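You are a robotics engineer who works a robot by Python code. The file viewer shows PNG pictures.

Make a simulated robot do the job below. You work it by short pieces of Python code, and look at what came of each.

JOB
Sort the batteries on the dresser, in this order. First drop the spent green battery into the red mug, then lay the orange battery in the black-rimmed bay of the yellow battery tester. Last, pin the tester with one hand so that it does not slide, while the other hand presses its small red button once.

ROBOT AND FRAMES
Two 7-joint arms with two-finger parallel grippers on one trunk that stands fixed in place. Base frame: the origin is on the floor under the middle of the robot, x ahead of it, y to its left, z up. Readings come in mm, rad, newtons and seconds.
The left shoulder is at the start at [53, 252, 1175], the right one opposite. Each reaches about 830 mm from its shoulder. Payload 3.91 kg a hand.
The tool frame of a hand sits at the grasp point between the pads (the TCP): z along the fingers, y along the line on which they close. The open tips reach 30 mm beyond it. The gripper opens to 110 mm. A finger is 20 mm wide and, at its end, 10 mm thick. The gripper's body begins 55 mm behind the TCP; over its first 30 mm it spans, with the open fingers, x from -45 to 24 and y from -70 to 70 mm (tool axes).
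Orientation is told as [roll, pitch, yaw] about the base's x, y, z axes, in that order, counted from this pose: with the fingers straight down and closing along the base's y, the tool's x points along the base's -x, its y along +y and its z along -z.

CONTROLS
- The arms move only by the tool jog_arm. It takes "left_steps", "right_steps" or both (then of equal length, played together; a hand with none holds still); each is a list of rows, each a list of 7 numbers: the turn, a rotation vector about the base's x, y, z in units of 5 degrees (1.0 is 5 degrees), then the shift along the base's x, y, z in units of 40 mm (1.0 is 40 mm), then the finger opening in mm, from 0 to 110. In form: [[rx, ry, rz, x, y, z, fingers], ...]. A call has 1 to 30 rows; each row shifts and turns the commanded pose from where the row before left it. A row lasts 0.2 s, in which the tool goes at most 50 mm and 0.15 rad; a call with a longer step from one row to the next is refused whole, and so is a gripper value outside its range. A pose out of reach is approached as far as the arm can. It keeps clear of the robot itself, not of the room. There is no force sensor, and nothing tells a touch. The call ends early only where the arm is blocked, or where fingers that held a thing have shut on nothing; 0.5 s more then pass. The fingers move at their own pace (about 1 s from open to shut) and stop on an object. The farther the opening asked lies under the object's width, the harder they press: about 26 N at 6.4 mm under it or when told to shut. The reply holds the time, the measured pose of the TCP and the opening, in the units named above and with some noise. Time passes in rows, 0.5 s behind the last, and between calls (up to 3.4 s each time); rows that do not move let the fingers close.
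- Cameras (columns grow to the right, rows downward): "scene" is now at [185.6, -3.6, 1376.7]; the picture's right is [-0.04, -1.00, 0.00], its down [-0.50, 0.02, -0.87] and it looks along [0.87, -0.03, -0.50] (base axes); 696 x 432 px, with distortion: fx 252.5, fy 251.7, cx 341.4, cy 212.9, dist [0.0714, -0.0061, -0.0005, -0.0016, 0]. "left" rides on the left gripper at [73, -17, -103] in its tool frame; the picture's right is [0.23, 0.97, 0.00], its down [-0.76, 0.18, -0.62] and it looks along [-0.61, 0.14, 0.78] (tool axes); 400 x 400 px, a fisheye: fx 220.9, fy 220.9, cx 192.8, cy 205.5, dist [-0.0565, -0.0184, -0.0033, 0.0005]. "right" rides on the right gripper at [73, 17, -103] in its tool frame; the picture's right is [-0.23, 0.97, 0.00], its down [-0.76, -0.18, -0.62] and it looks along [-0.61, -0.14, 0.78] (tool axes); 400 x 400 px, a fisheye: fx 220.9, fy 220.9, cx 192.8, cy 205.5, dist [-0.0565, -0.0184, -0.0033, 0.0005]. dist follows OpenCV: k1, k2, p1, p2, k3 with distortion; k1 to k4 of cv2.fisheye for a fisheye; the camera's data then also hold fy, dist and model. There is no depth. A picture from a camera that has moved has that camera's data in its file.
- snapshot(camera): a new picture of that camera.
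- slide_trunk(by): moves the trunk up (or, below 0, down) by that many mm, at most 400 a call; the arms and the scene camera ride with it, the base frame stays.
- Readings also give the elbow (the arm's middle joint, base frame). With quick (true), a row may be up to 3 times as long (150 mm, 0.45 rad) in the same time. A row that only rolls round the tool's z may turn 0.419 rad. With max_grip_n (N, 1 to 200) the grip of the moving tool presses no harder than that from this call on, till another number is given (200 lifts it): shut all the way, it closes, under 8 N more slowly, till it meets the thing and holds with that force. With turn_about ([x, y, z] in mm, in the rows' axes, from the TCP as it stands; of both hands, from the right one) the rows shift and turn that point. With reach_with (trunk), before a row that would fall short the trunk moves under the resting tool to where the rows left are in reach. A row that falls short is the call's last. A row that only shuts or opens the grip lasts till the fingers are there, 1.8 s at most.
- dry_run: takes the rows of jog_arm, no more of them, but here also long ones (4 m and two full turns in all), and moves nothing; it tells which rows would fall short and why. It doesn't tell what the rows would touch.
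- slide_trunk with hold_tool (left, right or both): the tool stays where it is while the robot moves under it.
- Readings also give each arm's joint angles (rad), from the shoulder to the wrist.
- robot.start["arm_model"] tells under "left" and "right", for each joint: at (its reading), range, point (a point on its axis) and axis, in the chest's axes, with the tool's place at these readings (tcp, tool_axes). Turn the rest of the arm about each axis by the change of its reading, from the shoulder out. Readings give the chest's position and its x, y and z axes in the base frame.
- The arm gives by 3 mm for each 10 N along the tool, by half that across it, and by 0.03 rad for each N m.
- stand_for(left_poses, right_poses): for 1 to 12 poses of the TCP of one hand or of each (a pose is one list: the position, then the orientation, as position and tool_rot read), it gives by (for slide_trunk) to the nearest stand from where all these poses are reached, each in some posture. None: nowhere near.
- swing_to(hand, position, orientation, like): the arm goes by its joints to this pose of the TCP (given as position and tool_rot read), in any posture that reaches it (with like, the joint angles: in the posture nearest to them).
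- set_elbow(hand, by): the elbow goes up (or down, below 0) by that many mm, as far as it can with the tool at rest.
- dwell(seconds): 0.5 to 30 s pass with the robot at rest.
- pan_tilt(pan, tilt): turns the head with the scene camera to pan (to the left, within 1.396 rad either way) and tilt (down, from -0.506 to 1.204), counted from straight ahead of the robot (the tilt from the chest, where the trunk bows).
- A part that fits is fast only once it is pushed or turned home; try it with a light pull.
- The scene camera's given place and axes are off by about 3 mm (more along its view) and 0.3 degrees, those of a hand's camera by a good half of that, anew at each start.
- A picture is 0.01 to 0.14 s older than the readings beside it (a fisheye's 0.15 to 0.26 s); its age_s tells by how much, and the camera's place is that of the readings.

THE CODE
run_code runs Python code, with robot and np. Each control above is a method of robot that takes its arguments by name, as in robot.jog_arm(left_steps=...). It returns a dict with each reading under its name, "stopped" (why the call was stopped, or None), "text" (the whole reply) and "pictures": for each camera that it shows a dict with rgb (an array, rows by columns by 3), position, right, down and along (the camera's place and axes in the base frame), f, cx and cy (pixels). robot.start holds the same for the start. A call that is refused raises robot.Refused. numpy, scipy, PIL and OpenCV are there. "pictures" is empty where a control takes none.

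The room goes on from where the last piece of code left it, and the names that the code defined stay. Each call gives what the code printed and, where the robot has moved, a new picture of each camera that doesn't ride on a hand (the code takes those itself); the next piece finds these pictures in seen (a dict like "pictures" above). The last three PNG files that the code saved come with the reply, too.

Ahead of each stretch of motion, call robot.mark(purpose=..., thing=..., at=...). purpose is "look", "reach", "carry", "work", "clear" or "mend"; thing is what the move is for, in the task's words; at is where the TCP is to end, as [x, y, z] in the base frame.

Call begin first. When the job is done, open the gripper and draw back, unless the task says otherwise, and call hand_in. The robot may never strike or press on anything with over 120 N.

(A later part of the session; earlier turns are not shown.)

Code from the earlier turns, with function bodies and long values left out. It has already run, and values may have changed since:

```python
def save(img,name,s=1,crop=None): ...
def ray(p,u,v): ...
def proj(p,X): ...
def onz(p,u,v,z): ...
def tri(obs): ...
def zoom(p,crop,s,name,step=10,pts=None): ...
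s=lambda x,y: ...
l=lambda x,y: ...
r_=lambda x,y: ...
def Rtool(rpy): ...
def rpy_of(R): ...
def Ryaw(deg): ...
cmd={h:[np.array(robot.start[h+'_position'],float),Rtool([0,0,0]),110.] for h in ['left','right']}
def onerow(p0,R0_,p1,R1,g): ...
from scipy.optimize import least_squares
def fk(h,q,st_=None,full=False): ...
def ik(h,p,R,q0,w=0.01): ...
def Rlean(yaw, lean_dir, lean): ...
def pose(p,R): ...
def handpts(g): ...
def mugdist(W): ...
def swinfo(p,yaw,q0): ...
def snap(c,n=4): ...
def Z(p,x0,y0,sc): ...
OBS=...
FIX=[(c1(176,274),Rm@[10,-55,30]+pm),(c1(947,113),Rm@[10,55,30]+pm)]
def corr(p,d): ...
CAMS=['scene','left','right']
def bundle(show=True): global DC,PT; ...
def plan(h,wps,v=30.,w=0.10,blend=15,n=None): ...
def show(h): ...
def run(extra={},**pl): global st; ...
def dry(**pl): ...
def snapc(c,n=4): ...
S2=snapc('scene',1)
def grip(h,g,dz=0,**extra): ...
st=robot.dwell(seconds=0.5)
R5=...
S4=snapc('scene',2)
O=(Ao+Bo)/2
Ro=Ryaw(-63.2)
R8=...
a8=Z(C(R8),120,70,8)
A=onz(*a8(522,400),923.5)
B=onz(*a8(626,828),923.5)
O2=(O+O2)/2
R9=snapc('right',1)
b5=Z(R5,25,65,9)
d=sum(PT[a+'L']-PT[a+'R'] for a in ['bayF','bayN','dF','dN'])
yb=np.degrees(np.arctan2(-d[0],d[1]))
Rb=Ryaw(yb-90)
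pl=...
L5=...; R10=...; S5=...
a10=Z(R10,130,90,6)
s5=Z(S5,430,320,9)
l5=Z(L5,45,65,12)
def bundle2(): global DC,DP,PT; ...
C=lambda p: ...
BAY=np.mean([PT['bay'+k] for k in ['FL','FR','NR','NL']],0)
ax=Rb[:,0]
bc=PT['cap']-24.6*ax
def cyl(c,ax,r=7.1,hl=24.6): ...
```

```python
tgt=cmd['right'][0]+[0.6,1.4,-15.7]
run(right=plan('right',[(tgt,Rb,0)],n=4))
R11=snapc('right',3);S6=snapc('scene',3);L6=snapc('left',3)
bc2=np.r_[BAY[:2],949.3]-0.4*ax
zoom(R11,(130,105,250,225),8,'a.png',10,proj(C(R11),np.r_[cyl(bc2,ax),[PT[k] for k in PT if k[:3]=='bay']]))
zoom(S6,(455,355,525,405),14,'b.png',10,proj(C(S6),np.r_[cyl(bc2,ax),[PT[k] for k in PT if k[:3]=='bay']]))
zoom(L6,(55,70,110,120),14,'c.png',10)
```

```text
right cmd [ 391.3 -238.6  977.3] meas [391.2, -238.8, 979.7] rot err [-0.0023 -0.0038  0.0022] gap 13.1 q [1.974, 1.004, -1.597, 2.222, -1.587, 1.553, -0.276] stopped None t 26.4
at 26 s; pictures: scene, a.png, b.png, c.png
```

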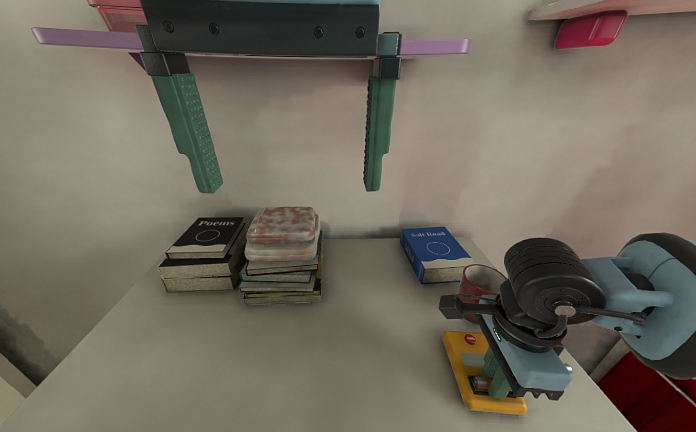

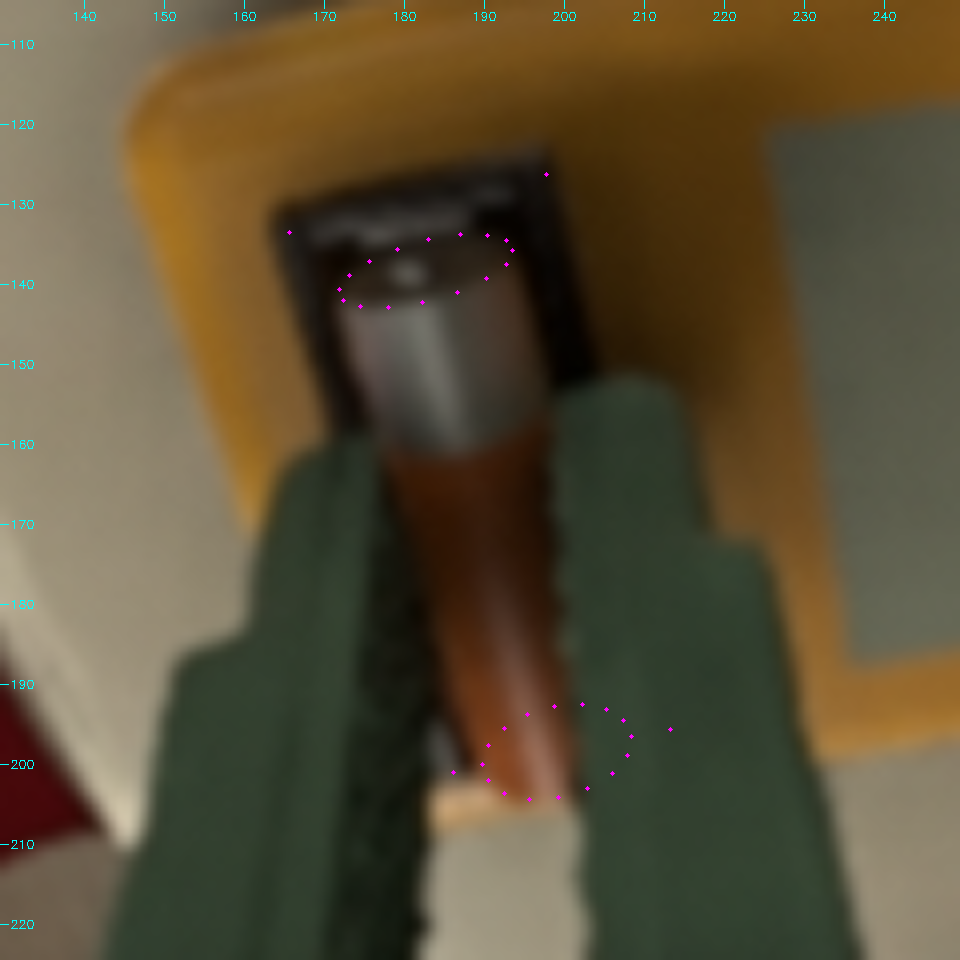

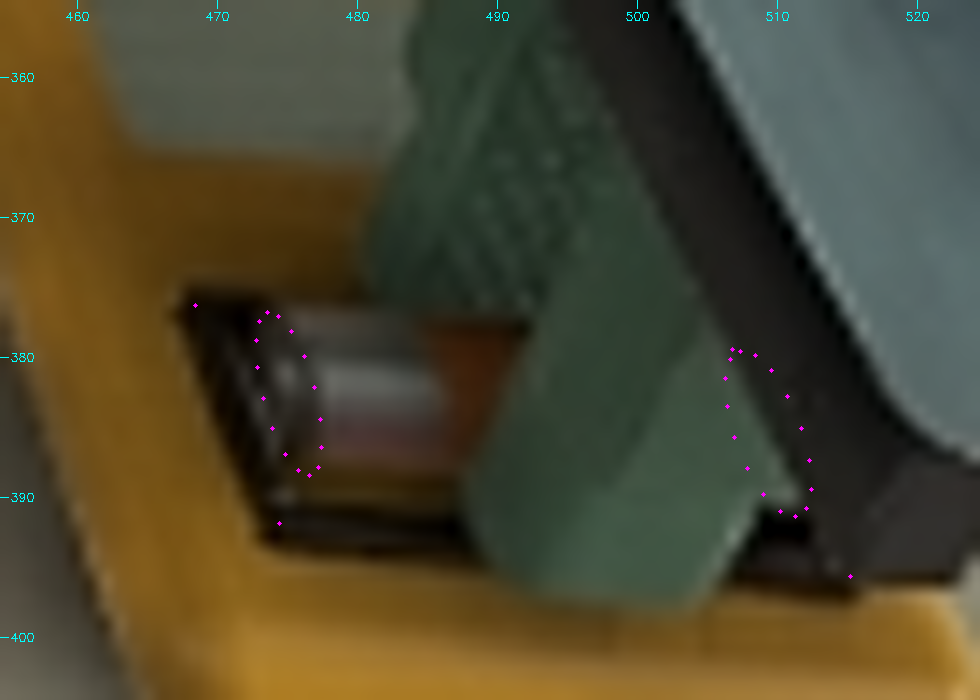

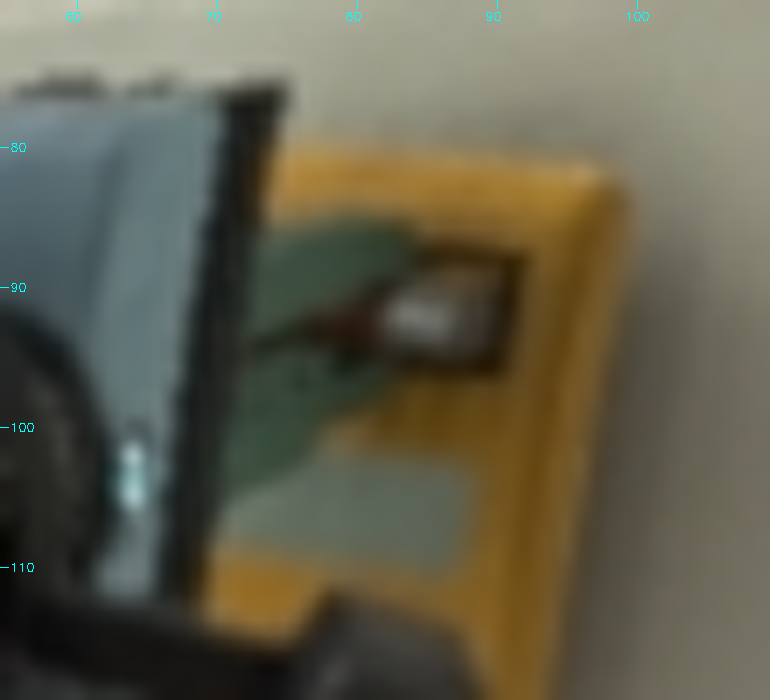

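```python
a11=Z(R11,130,105,8);s6=Z(S6,455,355,14);l6=Z(L6,55,70,14)
for k,xy in dict(bayFL=(540,160),bayNL=(281,218),dNR=(846,664),dNL=(765,124)).items(): OBS[k].append(a11(*xy))
for k,xy in dict(bayFL=(187,305),bayNR=(846,582),bayNL=(270,524),dNL=(130,150)).items(): OBS[k].append(s6(*xy))
for k,xy in dict(bayFL=(499,368),bayNL=(518,259),dFL=(461,585),dNL=(481,462)).items(): OBS[k].append(l6(*xy))
OBS['cap2']=[(R11,)+a10(319,296)[1:],s6(294,385),l6(468,325)]
bundle2()
BAY=np.mean([PT['bay'+k] for k in ['FL','FR','NR','NL']],0)
print(BAY-(PT['cap2']-23.8*ax),fk('right',st['right_joint angles'])[0],st['chest position'],st['chest axes'])
g=dict(R11);g['rgb']=(255*(R11['rgb']/255.)**.55).astype(np.uint8);zoom(g,(150,115,230,215),10,'a.png',10)
g=dict(S2);g['rgb']=(255*(S4['rgb']/255.)**.6).astype(np.uint8);zoom(g,(455,365,525,405),16,'b.png',10)
```

```text
rms 0.5727724702970849
scene [-0.5  1.3 -3. ] [-0.13 -0.22 -0.05]
left [-0.8 -0.   0. ] [-0.   -0.1   0.01]
right [1.1 0.7 0.4] [-0.05 -0.05 -0.05]
button [ 465.6 -244.8  946.2] [0.6 0.7 1.2]
gend [453.6 -99.2 921.7] [0.7 0.7 1.7]
bayFL [ 404.2 -211.2  944.2] [0.6 0.6 1.2]
bayFR [ 399.5 -268.   944.6] [0.6 0.7 1.3]
bayNR [ 378.  -266.5  944.7] [0.6 0.7 1.2]
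bayNL [ 382.8 -209.3  944.7] [0.6 0.6 1.2]
dFL [ 444.5 -215.9  941.6] [0.6 0.6 1.2]
dFR [ 440.  -269.7  942.4] [0.6 0.7 1.2]
dNR [ 418.  -268.4  942.3] [0.6 0.7 1.2]
dNL [ 422.4 -213.6  942.2] [0.6 0.6 1.2]
mug [ 549.1 -300.4 1009.3] [1.3 1.  1.7]
book [ 627.4 -212.2  916.7] [1.4 1.  2.1]
oend [400.4  60.4 924.3] [1.2 1.1 2.8]
cap [ 392.5 -216.7  965.7] [0.6 0.7 1.4]
cap2 [ 393.3 -215.7  950.8] [0.6 0.7 1.5]
[-0.28916437  0.61492987 -6.21225793] [ 392.0837868  -239.34235569  979.22183043] [34.5, 0.0, 1182.8] [[0.9218, -0.0001, -0.3876], [0.0, 1.0, -0.0002], [0.3876, 0.0002, 0.9218]]
at 26 s; pictures: a.png, b.png
```

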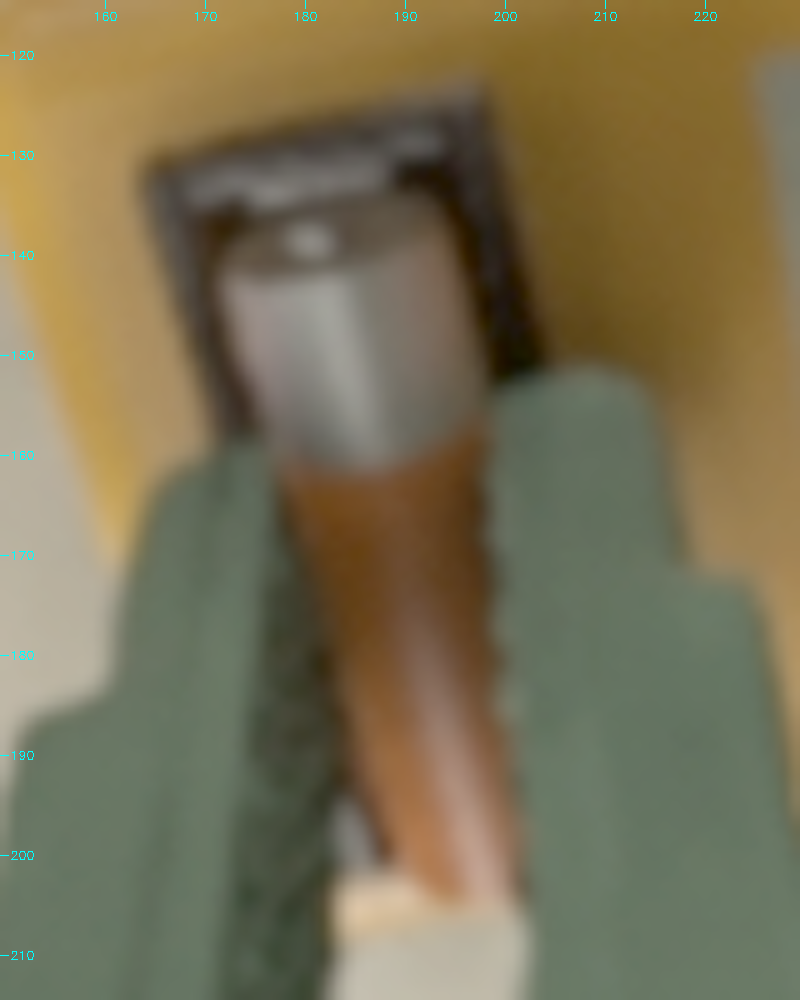

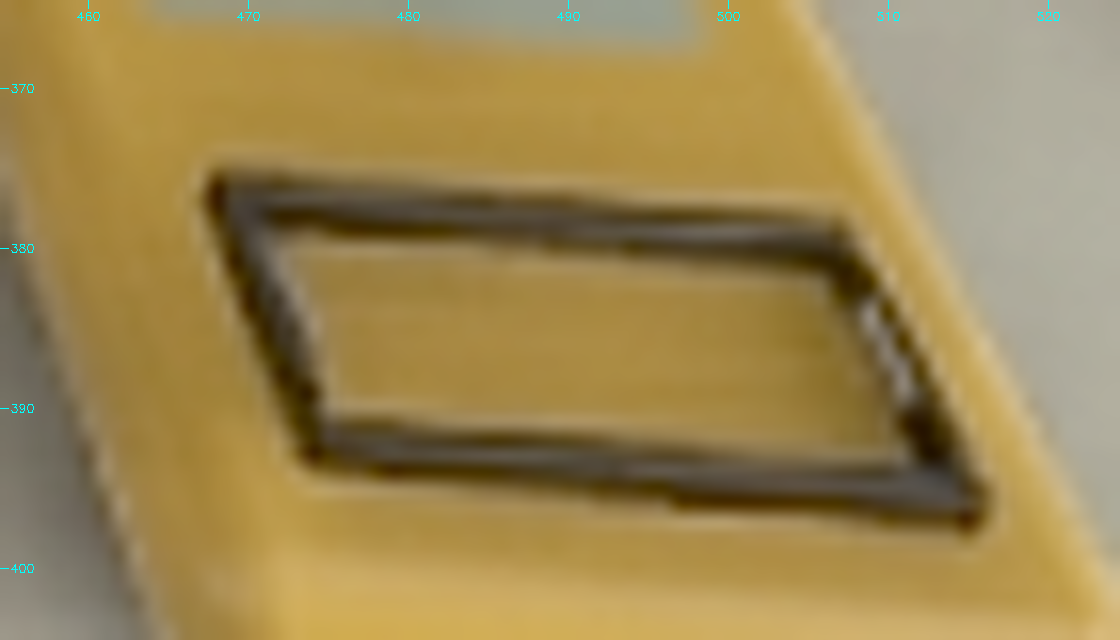

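```python
from scipy.spatial import cKDTree
def fullhand(h,g=0):
    P=list(handpts(g))
    for z in np.linspace(-110,-230,9):
        for t in np.linspace(0,2*np.pi,16,endpoint=False): P.append([45*np.cos(t),45*np.sin(t),z])
    c=np.array([73,17 if h=='right' else -17,-103.])
    for dx in (-14,3,22):
        for dy in (-16,0,16):
            for dz in (-26,-6,12): P.append(c+[dx,dy,dz])
    return np.array(P)
BT=PT['button'];pin=np.array([420,-214,942.])
for lld,ll in [(90,40),(90,45),(100,45),(95,50)]:
    RL=Rlean(lld-180,lld,ll);pL=pin-RL@[10,0,30];WL=fullhand('left')@RL.T+pL
    for yaw,ld,ln in [(-95,-95,0),(-95,-95,10),(-95,-95,15),(-95,-95,20),(-115,-115,10),(-115,-115,15),(-125,-125,10),(-125,-125,15)]:
        RR=Rlean(yaw,ld,ln);out=[]
        for dz in (-3,15):
            pR=BT+[0,0,dz]-RR@[-10 if ln else 0,0,30];WR=fullhand('right')@RR.T+pR
            out+=[round(cKDTree(WL).query(WR)[0].min()),round(mugdist(WR))]
        print(lld,ll,'|',yaw,ld,ln,'hands,mug',out,'left low',WL[100:,2].min().round())
for nm,xy in dict(nearL=(150,115),nearmid=(195,410),farL=(1000,10),farR=(1020,505),right=(620,585)).items(): print(nm,onz(C(R10),*a10(*xy)[1:],940).round(1))
```

```text
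90 40 | -95 -95 0 hands,mug [5, 17, 5, 35] left low 980.0
90 40 | -95 -95 10 hands,mug [4, 10, 14, 28] left low 980.0
90 40 | -95 -95 15 hands,mug [10, 5, 23, 23] left low 980.0
90 40 | -95 -95 20 hands,mug [24, 0, 27, 18] left low 980.0
90 40 | -115 -115 10 hands,mug [6, 10, 8, 28] left low 980.0
90 40 | -115 -115 15 hands,mug [9, 9, 10, 25] left low 980.0
90 40 | -125 -125 10 hands,mug [2, 14, 4, 31] left low 980.0
90 40 | -125 -125 15 hands,mug [7, 13, 7, 29] left low 980.0
90 45 | -95 -95 0 hands,mug [2, 17, 3, 35] left low 967.0
90 45 | -95 -95 10 hands,mug [9, 10, 21, 28] left low 967.0
90 45 | -95 -95 15 hands,mug [23, 5, 28, 23] left low 967.0
90 45 | -95 -95 20 hands,mug [27, 0, 28, 18] left low 967.0
90 45 | -115 -115 10 hands,mug [11, 10, 12, 28] left low 967.0
90 45 | -115 -115 15 hands,mug [14, 9, 17, 25] left low 967.0
90 45 | -125 -125 10 hands,mug [7, 14, 7, 31] left low 967.0
90 45 | -125 -125 15 hands,mug [9, 13, 13, 29] left low 967.0
100 45 | -95 -95 0 hands,mug [9, 17, 9, 35] left low 967.0
100 45 | -95 -95 10 hands,mug [19, 10, 26, 28] left low 967.0
100 45 | -95 -95 15 hands,mug [25, 5, 27, 23] left low 967.0
100 45 | -95 -95 20 hands,mug [25, 0, 27, 18] left low 967.0
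100 45 | -115 -115 10 hands,mug [11, 10, 13, 28] left low 967.0
100 45 | -115 -115 15 hands,mug [13, 9, 15, 25] left low 967.0
100 45 | -125 -125 10 hands,mug [7, 14, 8, 31] left low 967.0
100 45 | -125 -125 15 hands,mug [8, 13, 12, 29] left low 967.0
95 50 | -95 -95 0 hands,mug [9, 17, 16, 35] left low 955.0
95 50 | -95 -95 10 hands,mug [24, 10, 27, 28] left low 955.0
95 50 | -95 -95 15 hands,mug [26, 5, 28, 23] left low 955.0
95 50 | -95 -95 20 hands,mug [26, 0, 28, 18] left low 955.0
95 50 | -115 -115 10 hands,mug [16, 10, 19, 28] left low 955.0
95 50 | -115 -115 15 hands,mug [21, 9, 24, 25] left low 955.0
95 50 | -125 -125 10 hands,mug [8, 14, 13, 31] left low 955.0
95 50 | -125 -125 15 hands,mug [13, 13, 18, 29] left low 955.0
nearL [ 376.8 -196.   940. ]
nearmid [ 367.5 -235.9  940. ]
farL [ 483.5 -207.8  940. ]
farR [ 478.3 -283.4  940. ]
right [ 415.2 -280.3  940. ]
at 26 s; pictures: none, as the robot has not moved
```

```python
p0=cmd['right'][0]+[0,0.3,-1.2]
run(right=dict(rows=[[0,0,0,0,.3/40,-1.2/40,0],[0,0,0,0,0,0,0],[0,0,0,0,0,0,24]],end=[p0,Rb,24]))
if st['right_finger_gap']<17: st=robot.dwell(seconds=0.5);show('right')
assert st['right_finger_gap']>17
robot.mark(purpose='clear',thing='orange battery',at=[float(p0[0]),float(p0[1]),1000])
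run(right=plan('right',[([p0[0],p0[1],1000],Rb,24)],n=3))
R12=snapc('right',3);S7=snapc('scene',3);L7=snapc('left',3)
bc2=np.r_[BAY[:2],949.1]-0.4*ax
zoom(R12,(130,95,250,215),8,'a.png',10,proj(C(R12),np.r_[cyl(bc2,ax),[PT[k] for k in PT if k[:3]=='bay']]))
zoom(S7,(455,355,525,405),14,'b.png',10,proj(C(S7),np.r_[cyl(bc2,ax),[PT[k] for k in PT if k[:3]=='bay']]))
zoom(L7,(55,70,110,120),14,'c.png',10)
```

```text
right cmd [ 391.3 -238.3  976.1] meas [393.7, -238.4, 979.2] rot err [-0.0036 -0.0077 -0.0008] gap 23.4 q [1.974, 1.0, -1.597, 2.22, -1.59, 1.553, -0.272] stopped None t 27.4
right cmd [ 391.3 -238.3 1000. ] meas [389.7, -238.3, 1000.4] rot err [-0.0023 -0.0038 -0.0008] gap 24.0 q [2.007, 1.002, -1.562, 2.224, -1.534, 1.593, -0.271] stopped None t 28.4
at 28 s; pictures: scene, a.png, b.png, c.png
```

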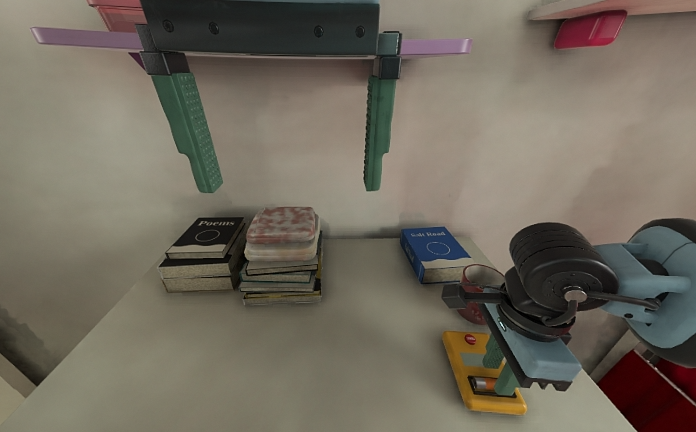

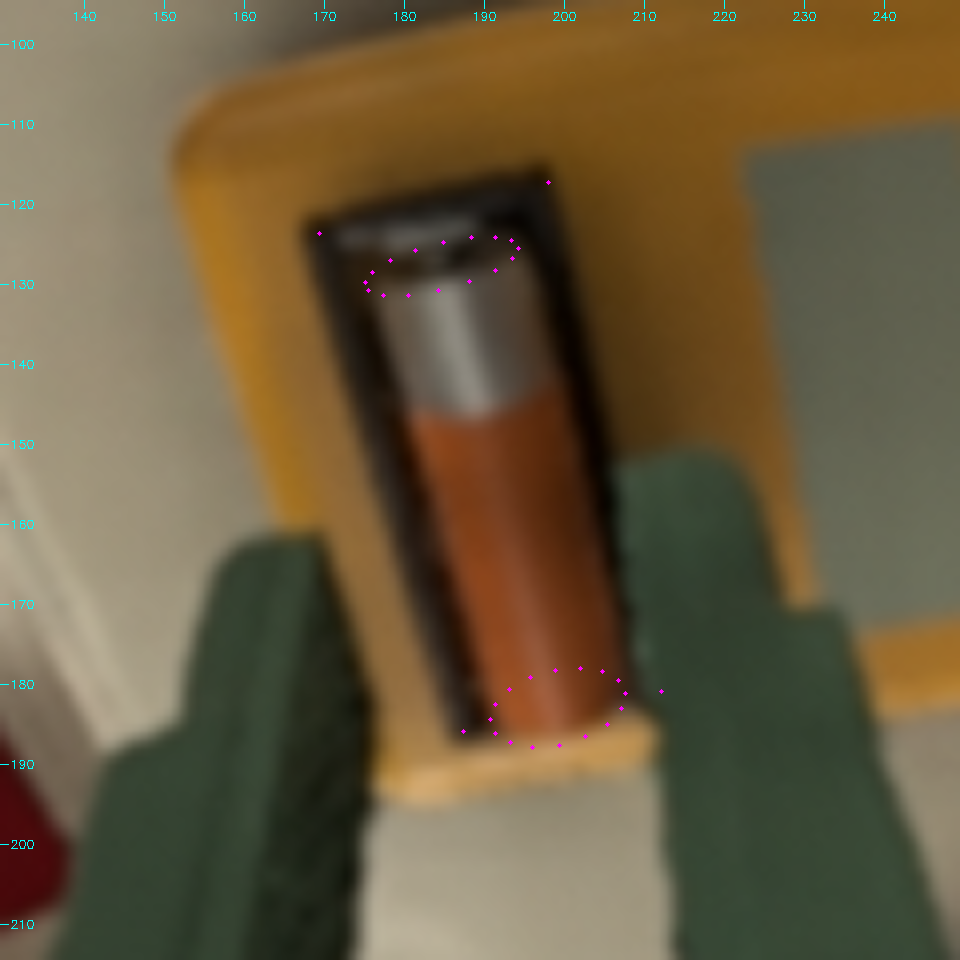

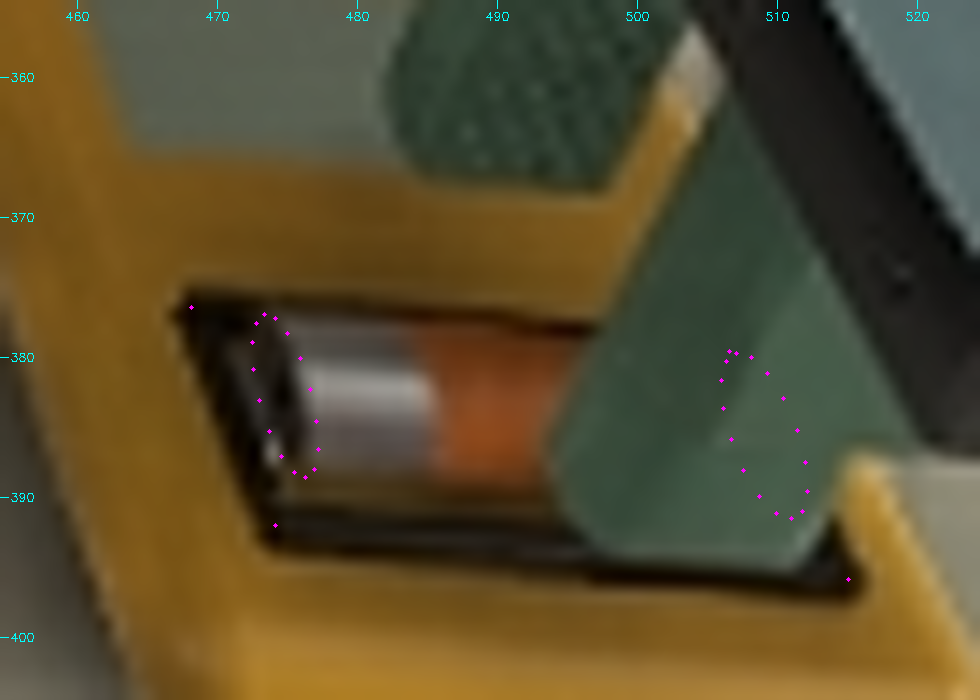

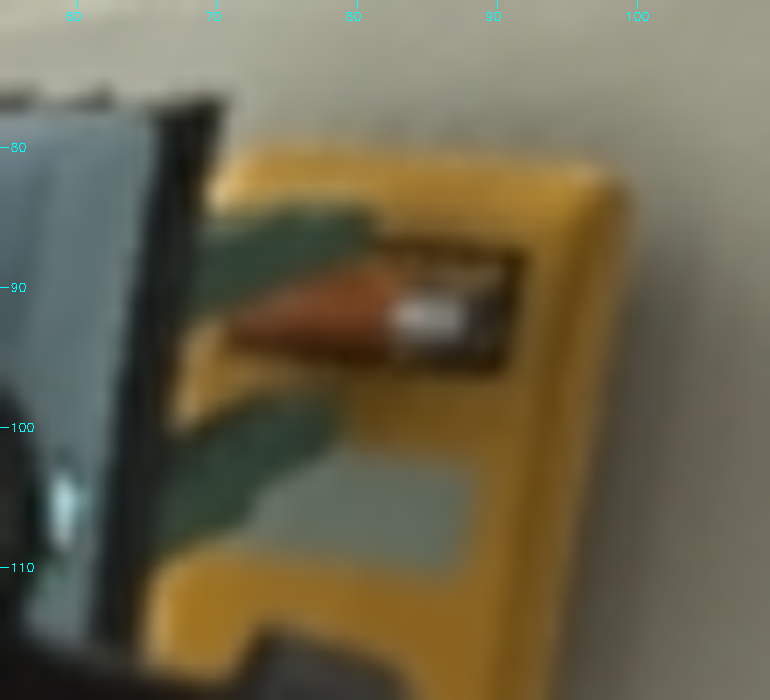

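```python
pin=np.array([418.,-261,942.2]);BT=PT['button'].copy()
RP=Rlean(-96,-96,30);RB=Rlean(-92,88,38)
pP=pin-RP@[-10,0,30];pB=BT-RB@[10,0,30]
print(pP,pB)
plR=plan('right',[(pP+[-6,4,25],Rlean(-96,-96,24),0),(pP+[0,0,9],RP,0)],v=20,w=.08,blend=6)
for r in plR['rows']: r[6]=0.
plL=plan('left',[([430,0,1160],Rlean(-50,88,20),30),(pB+[0,55,50],RB,0),(pB+[0,6,20],RB,0)],v=40,w=.125,blend=18)
n=len(plL['rows']);m=len(plR['rows']);print(n,m)
plR['rows']+=[[0,0,0,0,0,0,0.]]*(n-m)
for i in range(n+1):
    j=min(i,m);WR=fullhand('right')@plR['RR'][j].T+plR['pp'][j];WL=fullhand('left',110 if i<8 else 0)@plL['RR'][i].T+plL['pp'][i]
    print(i,plL['pp'][i].round(),'hands',round(cKDTree(WL).query(WR)[0].min()),'mug',round(mugdist(WR)),round(mugdist(WL)),'tipR',(plR['pp'][j]+plR['RR'][j]@[-10,0,30]).round(),'Lxmax',WL[:,0].max().round())
WR=fullhand('right')@RP.T+pP;WL=fullhand('left')@RB.T+pB-[0,0,3];print(cKDTree(WL).query(WR)[0].min(),mugdist(WR),mugdist(WL))
dry(left=plL,right=plR)
dry(left=dict(rows=plL['rows']+[[0,0,0,0,-8/40,-26/40,0]]),right=dict(rows=plR['rows']+[[0,0,0,0,0,-12/40,0]]))
```

```text
[ 417.3373161  -267.30501617  973.18076211] [ 466.00906471 -234.26024493  976.01252183]
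20 9
0 [ 365.   30. 1328.] hands 173 mug 67 397 tipR [ 391. -248.  970.] Lxmax 410.0
1 [ 366.   29. 1326.] hands 176 mug 65 395 tipR [ 391. -249.  970.] Lxmax 412.0
2 [ 369.   28. 1318.] hands 187 mug 62 389 tipR [ 394. -250.  969.] Lxmax 417.0
3 [ 374.   26. 1306.] hands 193 mug 57 380 tipR [ 398. -253.  968.] Lxmax 425.0
4 [ 380.   23. 1289.] hands 188 mug 52 367 tipR [ 402. -255.  968.] Lxmax 437.0
5 [ 388.   19. 1268.] hands 185 mug 48 351 tipR [ 406. -257.  967.] Lxmax 451.0
6 [ 397.   15. 1246.] hands 186 mug 44 336 tipR [ 409. -259.  967.] Lxmax 465.0
7 [ 406.   11. 1223.] hands 191 mug 38 321 tipR [ 414. -260.  962.] Lxmax 479.0
8 [ 414.    7. 1201.] hands 223 mug 30 319 tipR [ 417. -261.  954.] Lxmax 491.0
9 [ 423.    3. 1179.] hands 216 mug 28 302 tipR [ 418. -261.  951.] Lxmax 504.0
10 [ 431.   -7. 1157.] hands 202 mug 28 281 tipR [ 418. -261.  951.] Lxmax 514.0
11 [ 436.  -32. 1136.] hands 174 mug 28 249 tipR [ 418. -261.  951.] Lxmax 520.0
12 [ 442.  -60. 1115.] hands 147 mug 28 214 tipR [ 418. -261.  951.] Lxmax 524.0
13 [ 448.  -88. 1094.] hands 123 mug 28 180 tipR [ 418. -261.  951.] Lxmax 528.0
14 [ 453. -116. 1073.] hands 105 mug 28 146 tipR [ 418. -261.  951.] Lxmax 531.0
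15 [ 459. -144. 1052.] hands 79 mug 28 113 tipR [ 418. -261.  951.] Lxmax 534.0
16 [ 464. -172. 1032.] hands 57 mug 28 85 tipR [ 418. -261.  951.] Lxmax 536.0
17 [ 466. -195. 1016.] hands 41 mug 28 66 tipR [ 418. -261.  951.] Lxmax 539.0
18 [ 466. -214. 1005.] hands 29 mug 28 53 tipR [ 418. -261.  951.] Lxmax 539.0
19 [ 466. -225.  998.] hands 23 mug 28 47 tipR [ 418. -261.  951.] Lxmax 539.0
20 [ 466. -228.  996.] hands 22 mug 28 45 tipR [ 418. -261.  951.] Lxmax 539.0
23.240117116435762 24.774749252469128 39.20262492815382
every row is in reach
every row is in reach
at 28 s; pictures: scene
```

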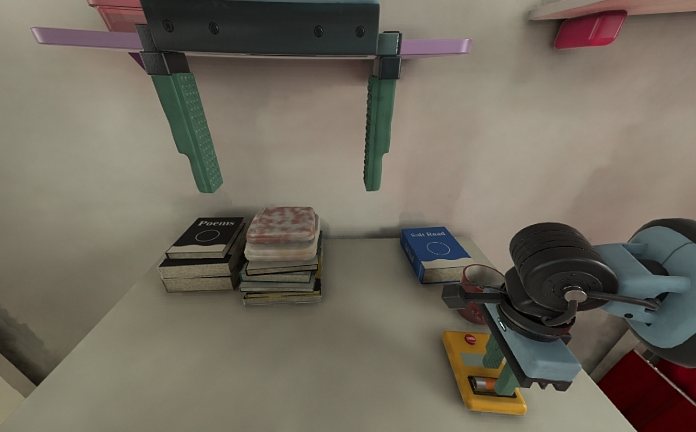

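```python
robot.mark(purpose='reach',thing='battery tester',at=[float(x) for x in pP])
run(left=plL,right=plR)
print(st['text'])
R13=snapc('right',3);S8=snapc('scene',3);L8=snapc('left',3)
KP=[PT[k] for k in PT if k[0] in 'bd' and k!='book']+[pin]
zoom(R13,(100,50,330,250),5,'a.png',20,proj(C(R13),KP))
zoom(L8,(110,70,320,240),6,'b.png',20,proj(C(L8),KP))
zoom(S8,(400,270,600,430),6,'c.png',20)
```

```text
left cmd [ 466.  -228.3  996. ] meas [463.7, -228.7, 993.5] rot err [0.0003 0.0031 0.0012] gap 0.0 q [1.784, -0.124, -1.426, 1.257, 1.525, -1.031, -0.288] stopped None t 32.7
right cmd [ 417.3 -267.3  982.2] meas [417.2, -266.2, 981.6] rot err [-0.0011 -0.0051  0.0025] gap 0.1 q [1.796, 1.285, -1.468, 2.096, -1.304, 1.136, -0.74] stopped None t 32.7
time_s: 32.7
left_position: [463.7, -228.7, 993.5]
left_tool_rot: [-0.004, -0.663, -1.602]
left_finger_gap: 0.0
left_joint angles: [1.784, -0.124, -1.426, 1.257, 1.525, -1.031, -0.288]
left_elbow: [373.9, 179.9, 1125.5]
right_position: [417.2, -266.2, 981.6]
right_tool_rot: [0.006, 0.523, -1.67]
right_finger_gap: 0.1
right_joint angles: [1.796, 1.285, -1.468, 2.096, -1.304, 1.136, -0.74]
right_elbow: [172.1, -561.9, 1160.6]
left joints allow a turn about the tool's z of: [2.618, -3.316]
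right joints allow a turn about the tool's z of: [3.665, -2.269]
trunk travel left (down, up): [-435.0, 80.0]
chest position: [34.3, 0.9, 1183.7]
chest axes: [[0.9226, 0.0, -0.3857], [0.0, 1.0, 0.0], [0.3857, 0.0, 0.9226]]
head pan, tilt: [-0.04, 0.522]
at 33 s; pictures: scene, a.png, b.png, c.png
```

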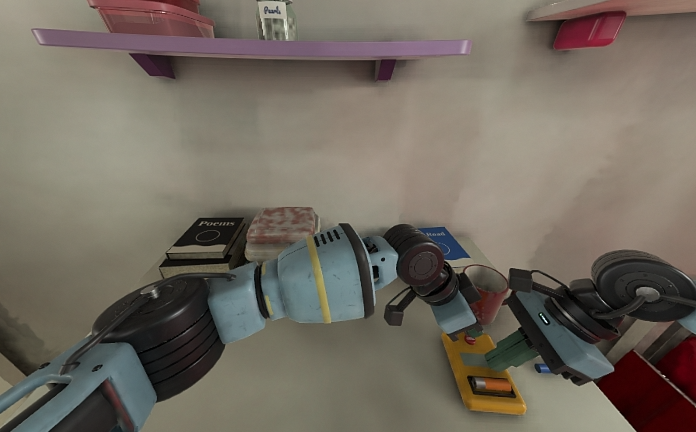

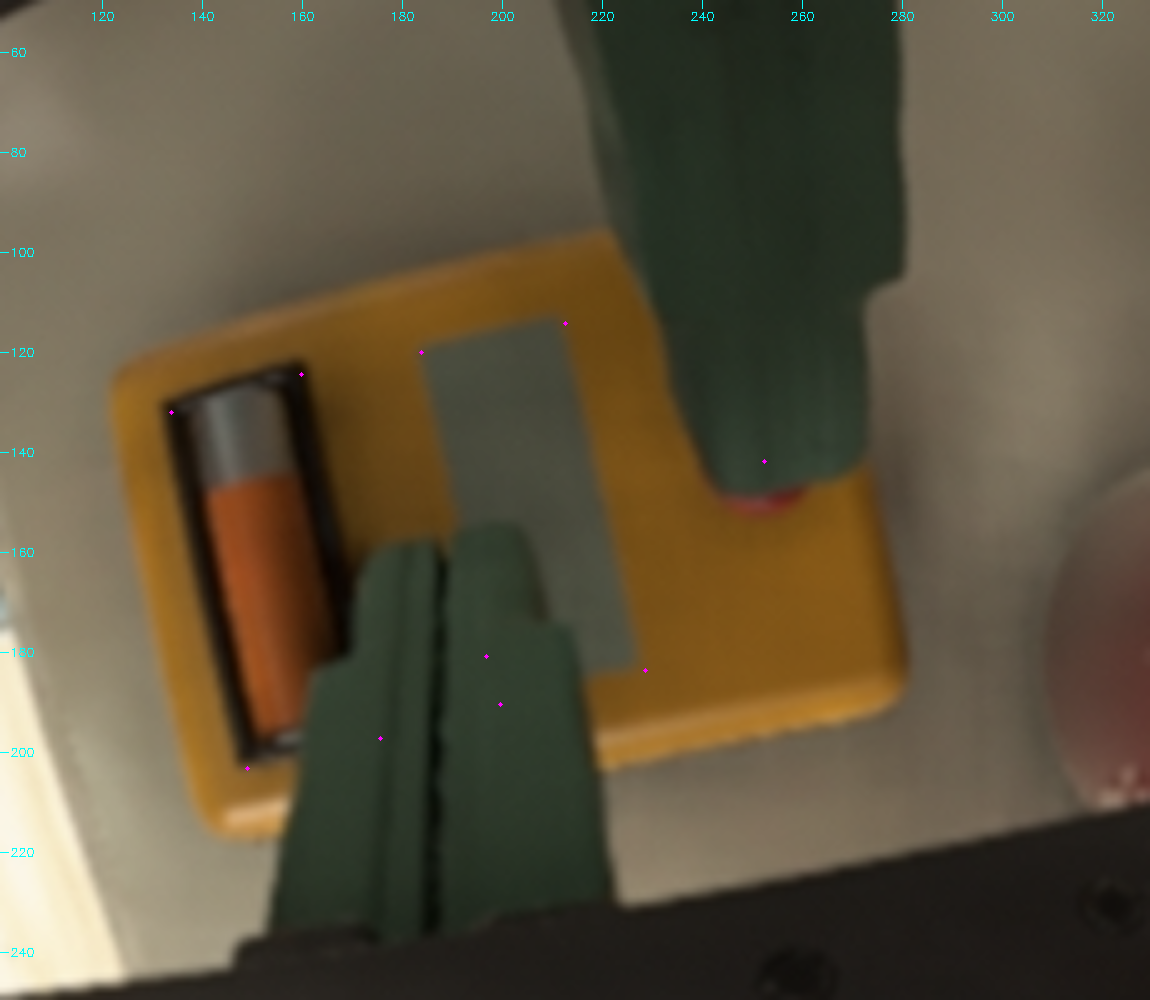

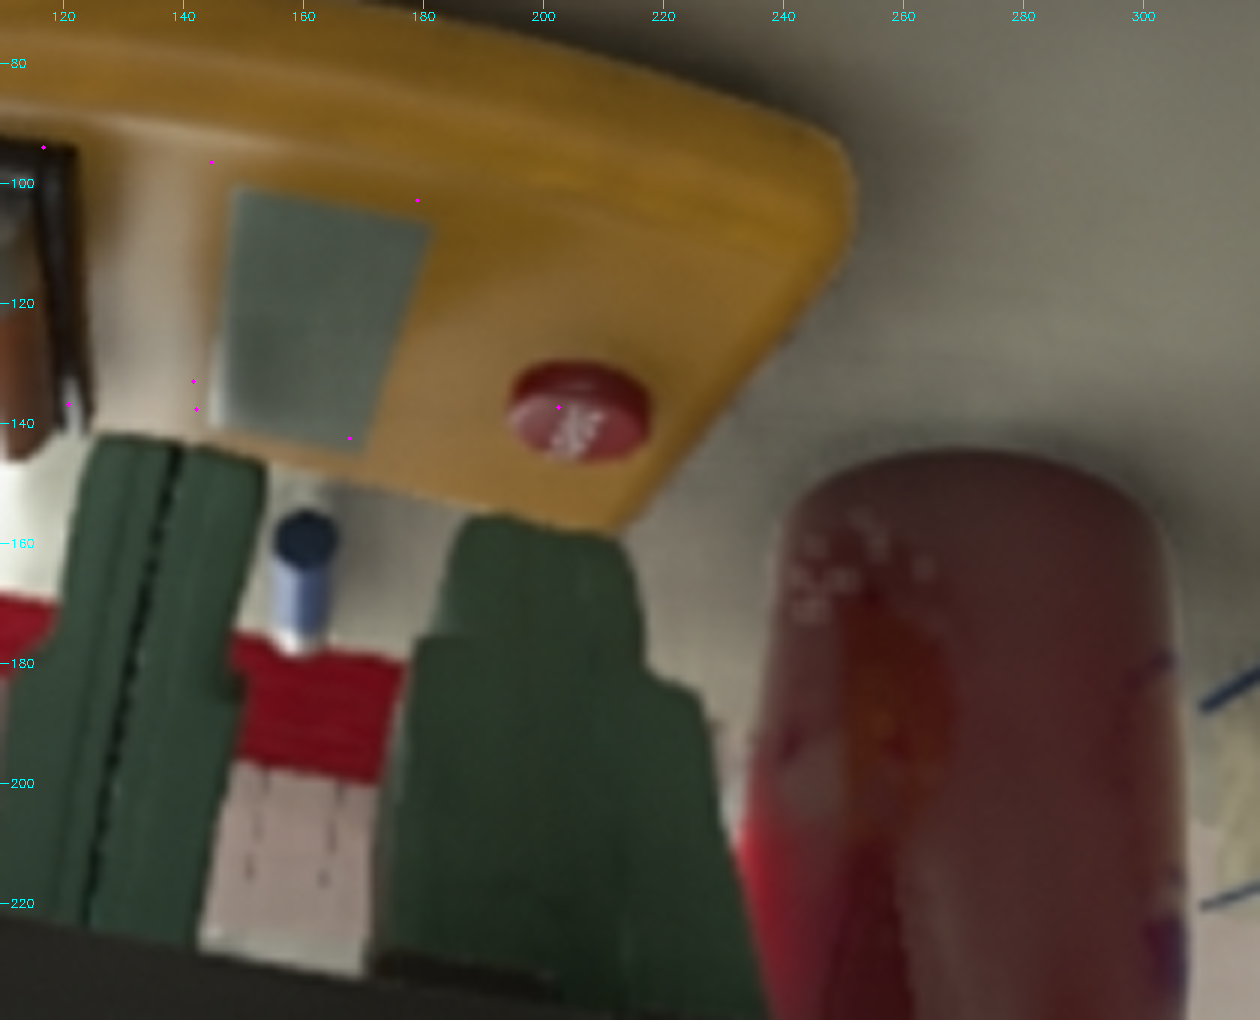

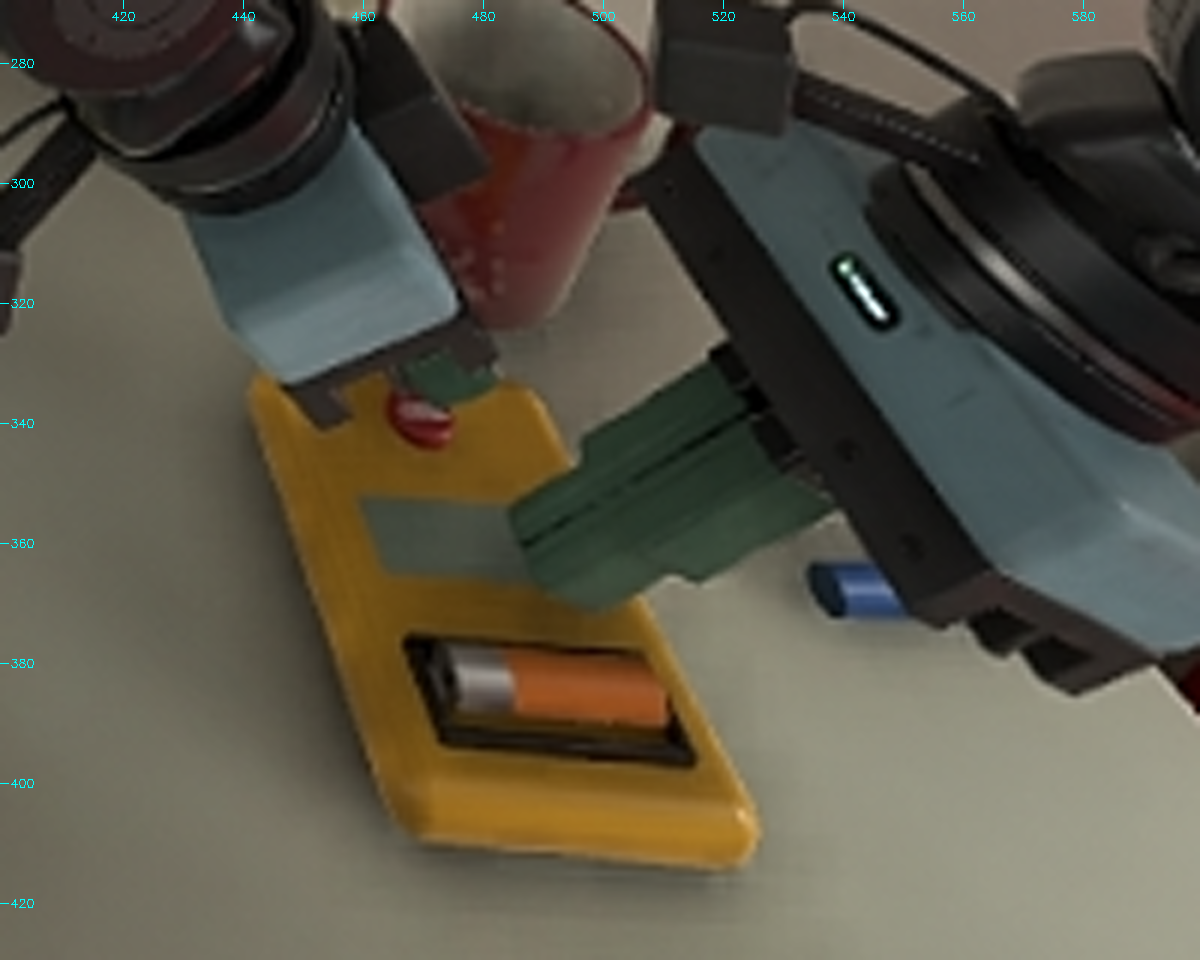

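```python
robot.mark(purpose='work',thing='battery tester',at=[float(x) for x in pP])
run(right=plan('right',[(pP+[0,0.3,-4.0],RP,0)],n=5))
show('left')
print(fk('right',st['right_joint angles'])[0],fk('left',st['left_joint angles'])[0])
R14=snapc('right',3);S9=snapc('scene',3);L9=snapc('left',3)
zoom(R14,(100,50,330,250),5,'a.png',20,proj(C(R14),KP))
zoom(L9,(90,70,260,200),7,'b.png',20,proj(C(L9),KP))
zoom(S9,(430,310,550,425),8,'c.png',20)
```

```text
right cmd [ 417.3 -267.   969.2] meas [417.7, -268.0, 975.8] rot err [-0.0004 -0.0078  0.004 ] gap 0.1 q [1.777, 1.285, -1.471, 2.093, -1.314, 1.117, -0.752] stopped None t 33.9
left cmd [ 466.  -228.3  996. ] meas [465.1, -226.9, 996.0] rot err [0.0003 0.0024 0.0039] gap 0.0 q [1.784, -0.122, -1.428, 1.258, 1.525, -1.03, -0.286] stopped None t 33.9
[ 418.01710828 -266.7032647   976.31317899] [ 464.26767395 -227.31508876  995.70472898]
at 34 s; pictures: scene, a.png, b.png, c.png
```

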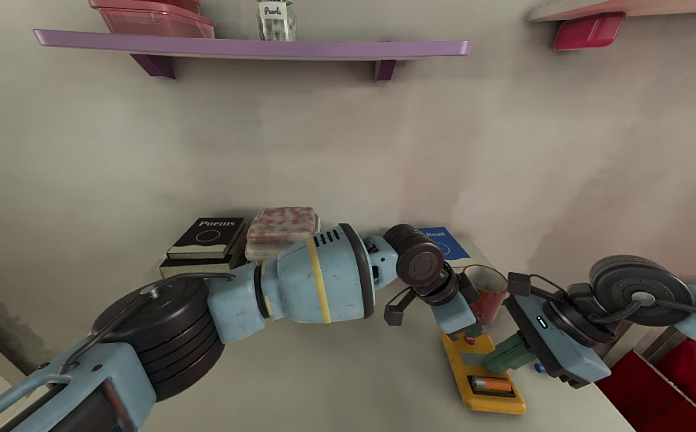

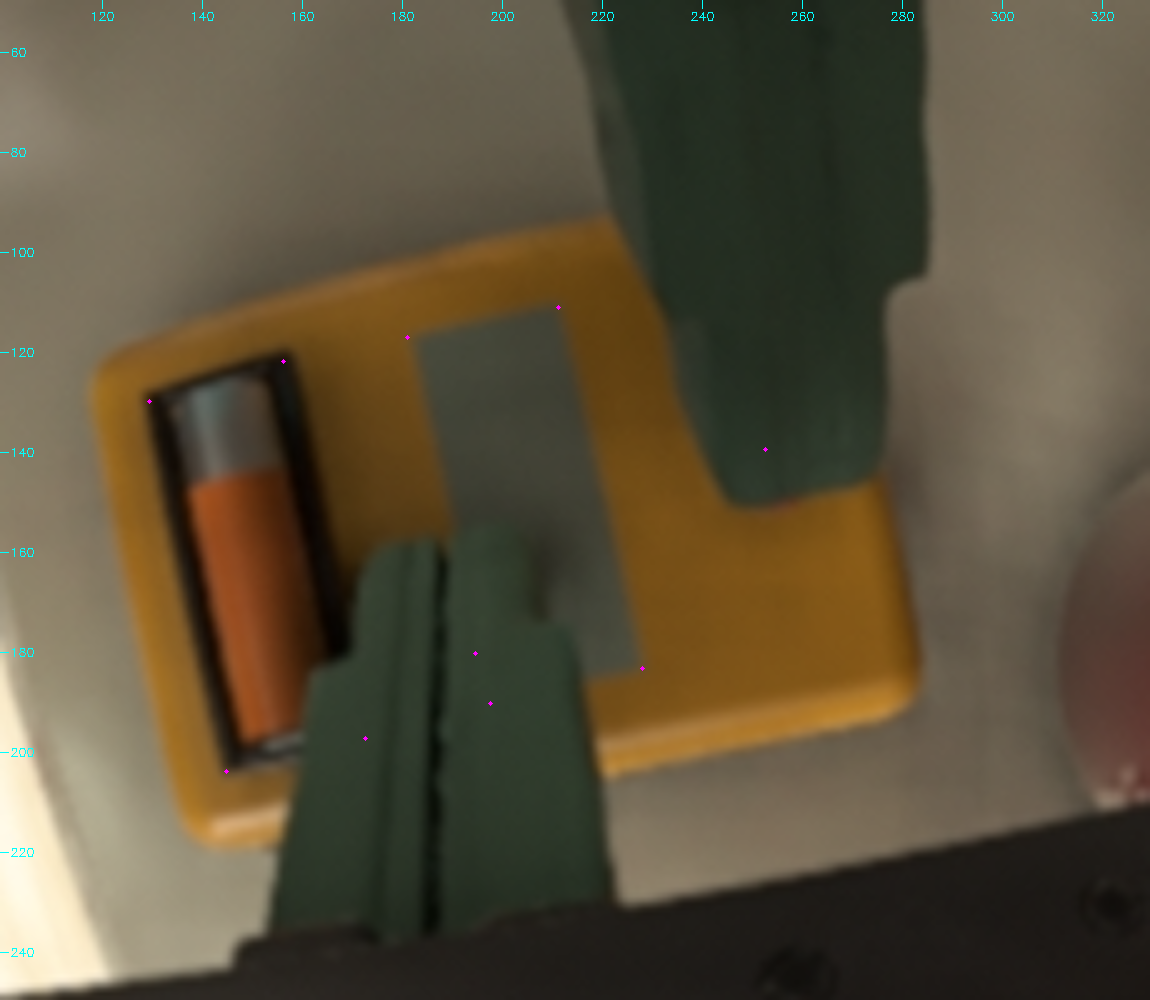

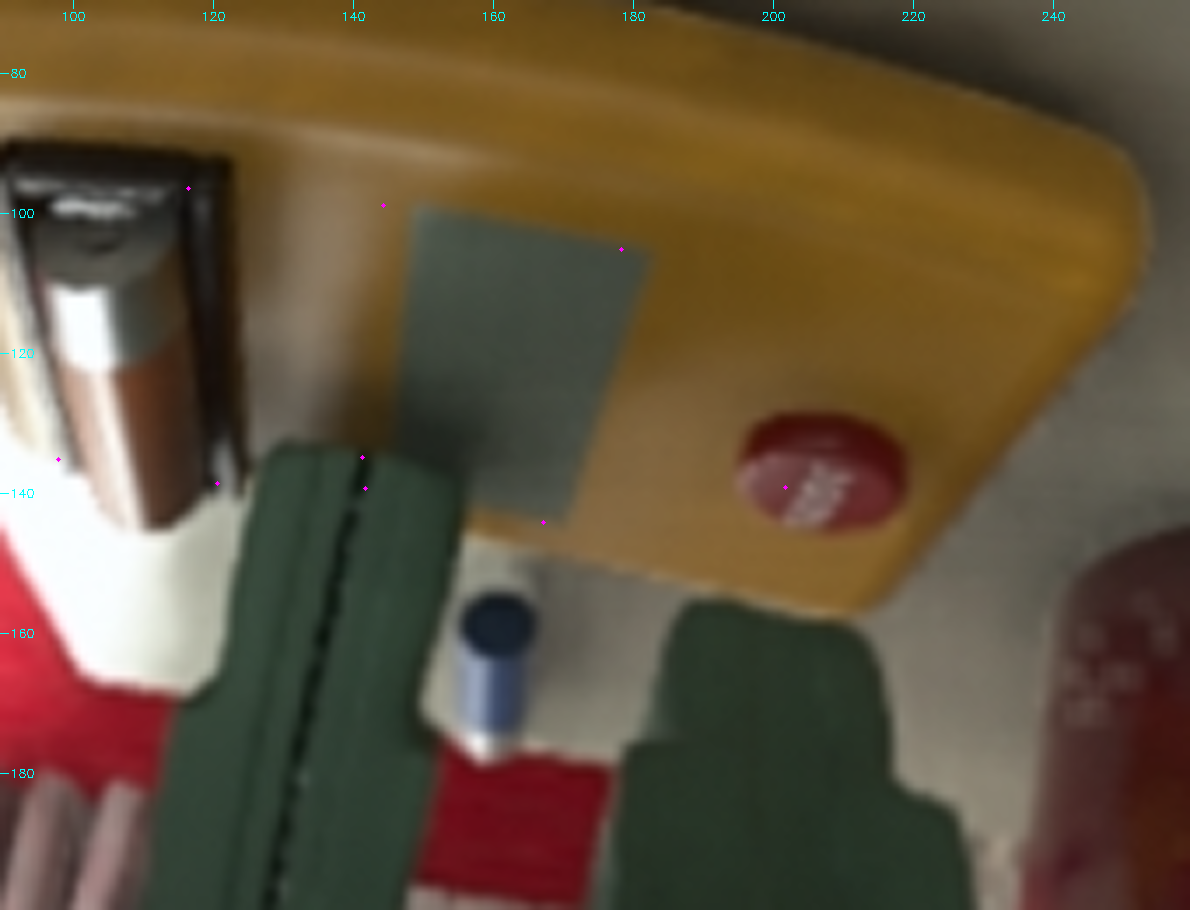

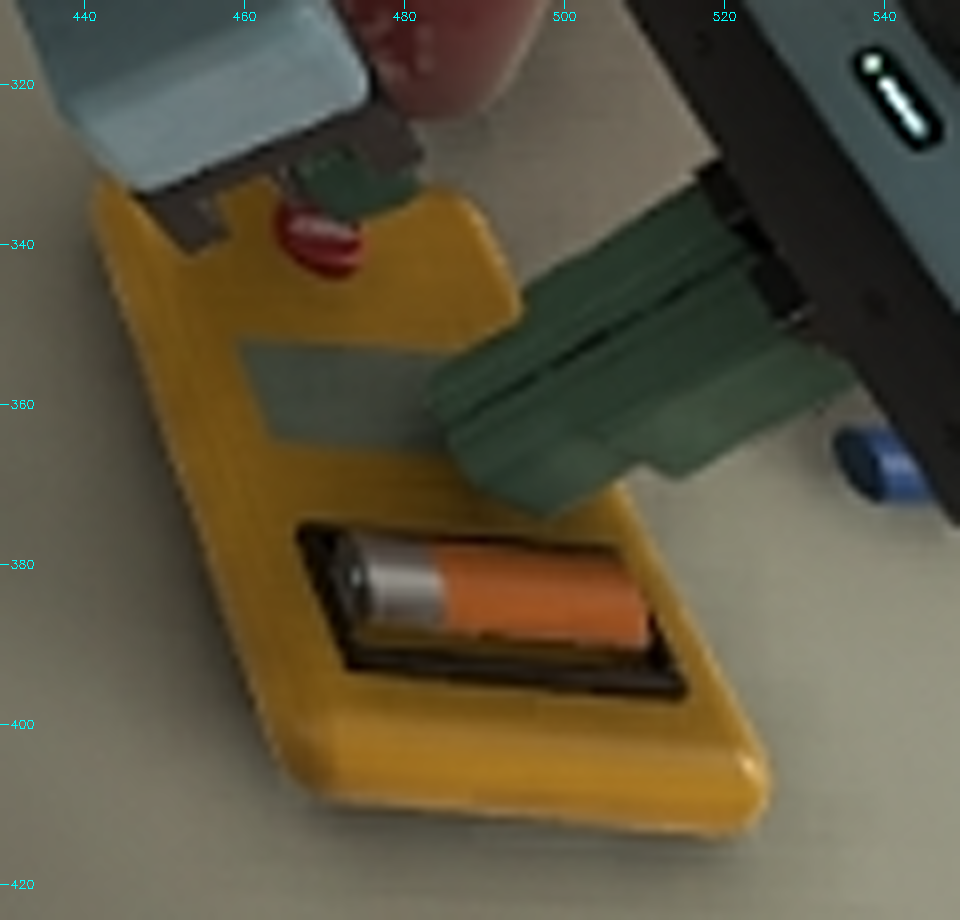

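```python
l9=Z(L9,90,70,7)
ob=dict(button=(820,493),dFL=(654,252),dFR=(566,528),dNL=(414,203),bayFL=(215,180),bayFR=(238,485))
uv=np.array([l9(*v)[1:] for v in ob.values()]);X=np.array([PT[k] for k in ob]);c0=C(L9)
sg=np.array([2,2,2,.004,.004,.004])
o=least_squares(lambda x:np.r_[((proj(corr(c0,x*sg),X)-uv)/.7).ravel(),x],np.zeros(6))
c9=corr(c0,o.x*sg);print(c9['position']-c0['position'],o.fun.round(1))
oo,dd=ray(c9,*l9(768,610)[1:]);tip=oo+dd*np.linalg.norm([63,17,133])
print('tip',tip,'button',PT['button'],'diff',PT['button']-tip)
print('button height',onz(c9,*l9(825,452)[1:],946.2),onz(c9,*l9(829,411)[1:],942.2),onz(c9,*l9(738,480)[1:],946.2),onz(c9,*l9(906,495)[1:],946.2))
```

```text
[-2.83655588 -1.74074823 -0.67019435] [-0.8 -0.2  0.2 -0.4  0.5 -0.4 -0.1  0.1 -0.   0.8  0.  -0.1 -1.5 -0.4
  0.8  0.2 -0.2 -0.4]
tip [ 461.84113242 -238.28807514  964.59371729] button [ 465.63948823 -244.84353067  946.21558447] diff [  3.79835581  -6.55545554 -18.37813282]
button height [ 464.94729114 -236.87905179  946.2       ] [ 464.55027381 -235.21907985  942.2       ] [ 457.45281102 -245.73400548  946.2       ] [ 474.56795717 -241.56855923  946.2       ]
at 34 s; pictures: none, as the robot has not moved
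```

```python
pc=cmd['left'][0]+[3.0,-6.3,-18.4]
robot.mark(purpose='work',thing='red button',at=[float(pc[0]),float(pc[1]),float(pc[2]-3)])
run(left=plan('left',[(pc+[0,0,6],RB,0),(pc+[0,-0.5,-5],RB,0)],n=7,blend=2))
show('right');print(pc,fk('left',st['left_joint angles'])[0])
R15=snapc('right',3);S10=snapc('scene',3);L10=snapc('left',3)
zoom(R15,(100,50,330,250),5,'a.png',20)
zoom(L10,(90,80,260,210),7,'b.png',20)
zoom(S10,(430,310,550,425),8,'c.png',20)
```

```text
left cmd [ 469.  -235.1  972.6] meas [467.2, -234.7, 974.1] rot err [-0.0027  0.0025  0.0019] gap 0.0 q [1.772, -0.145, -1.463, 1.211, 1.536, -0.988, -0.318] stopped None t 35.5
right cmd [ 417.3 -267.   969.2] meas [417.7, -268.0, 975.7] rot err [ 0.0015 -0.0089  0.0045] gap 0.1 q [1.78, 1.286, -1.468, 2.094, -1.312, 1.119, -0.75] stopped None t 35.5
[ 469.00906471 -234.56024493  977.61252183] [ 466.55606843 -233.70362788  975.35734651]
at 36 s; pictures: scene, a.png, b.png, c.png
```

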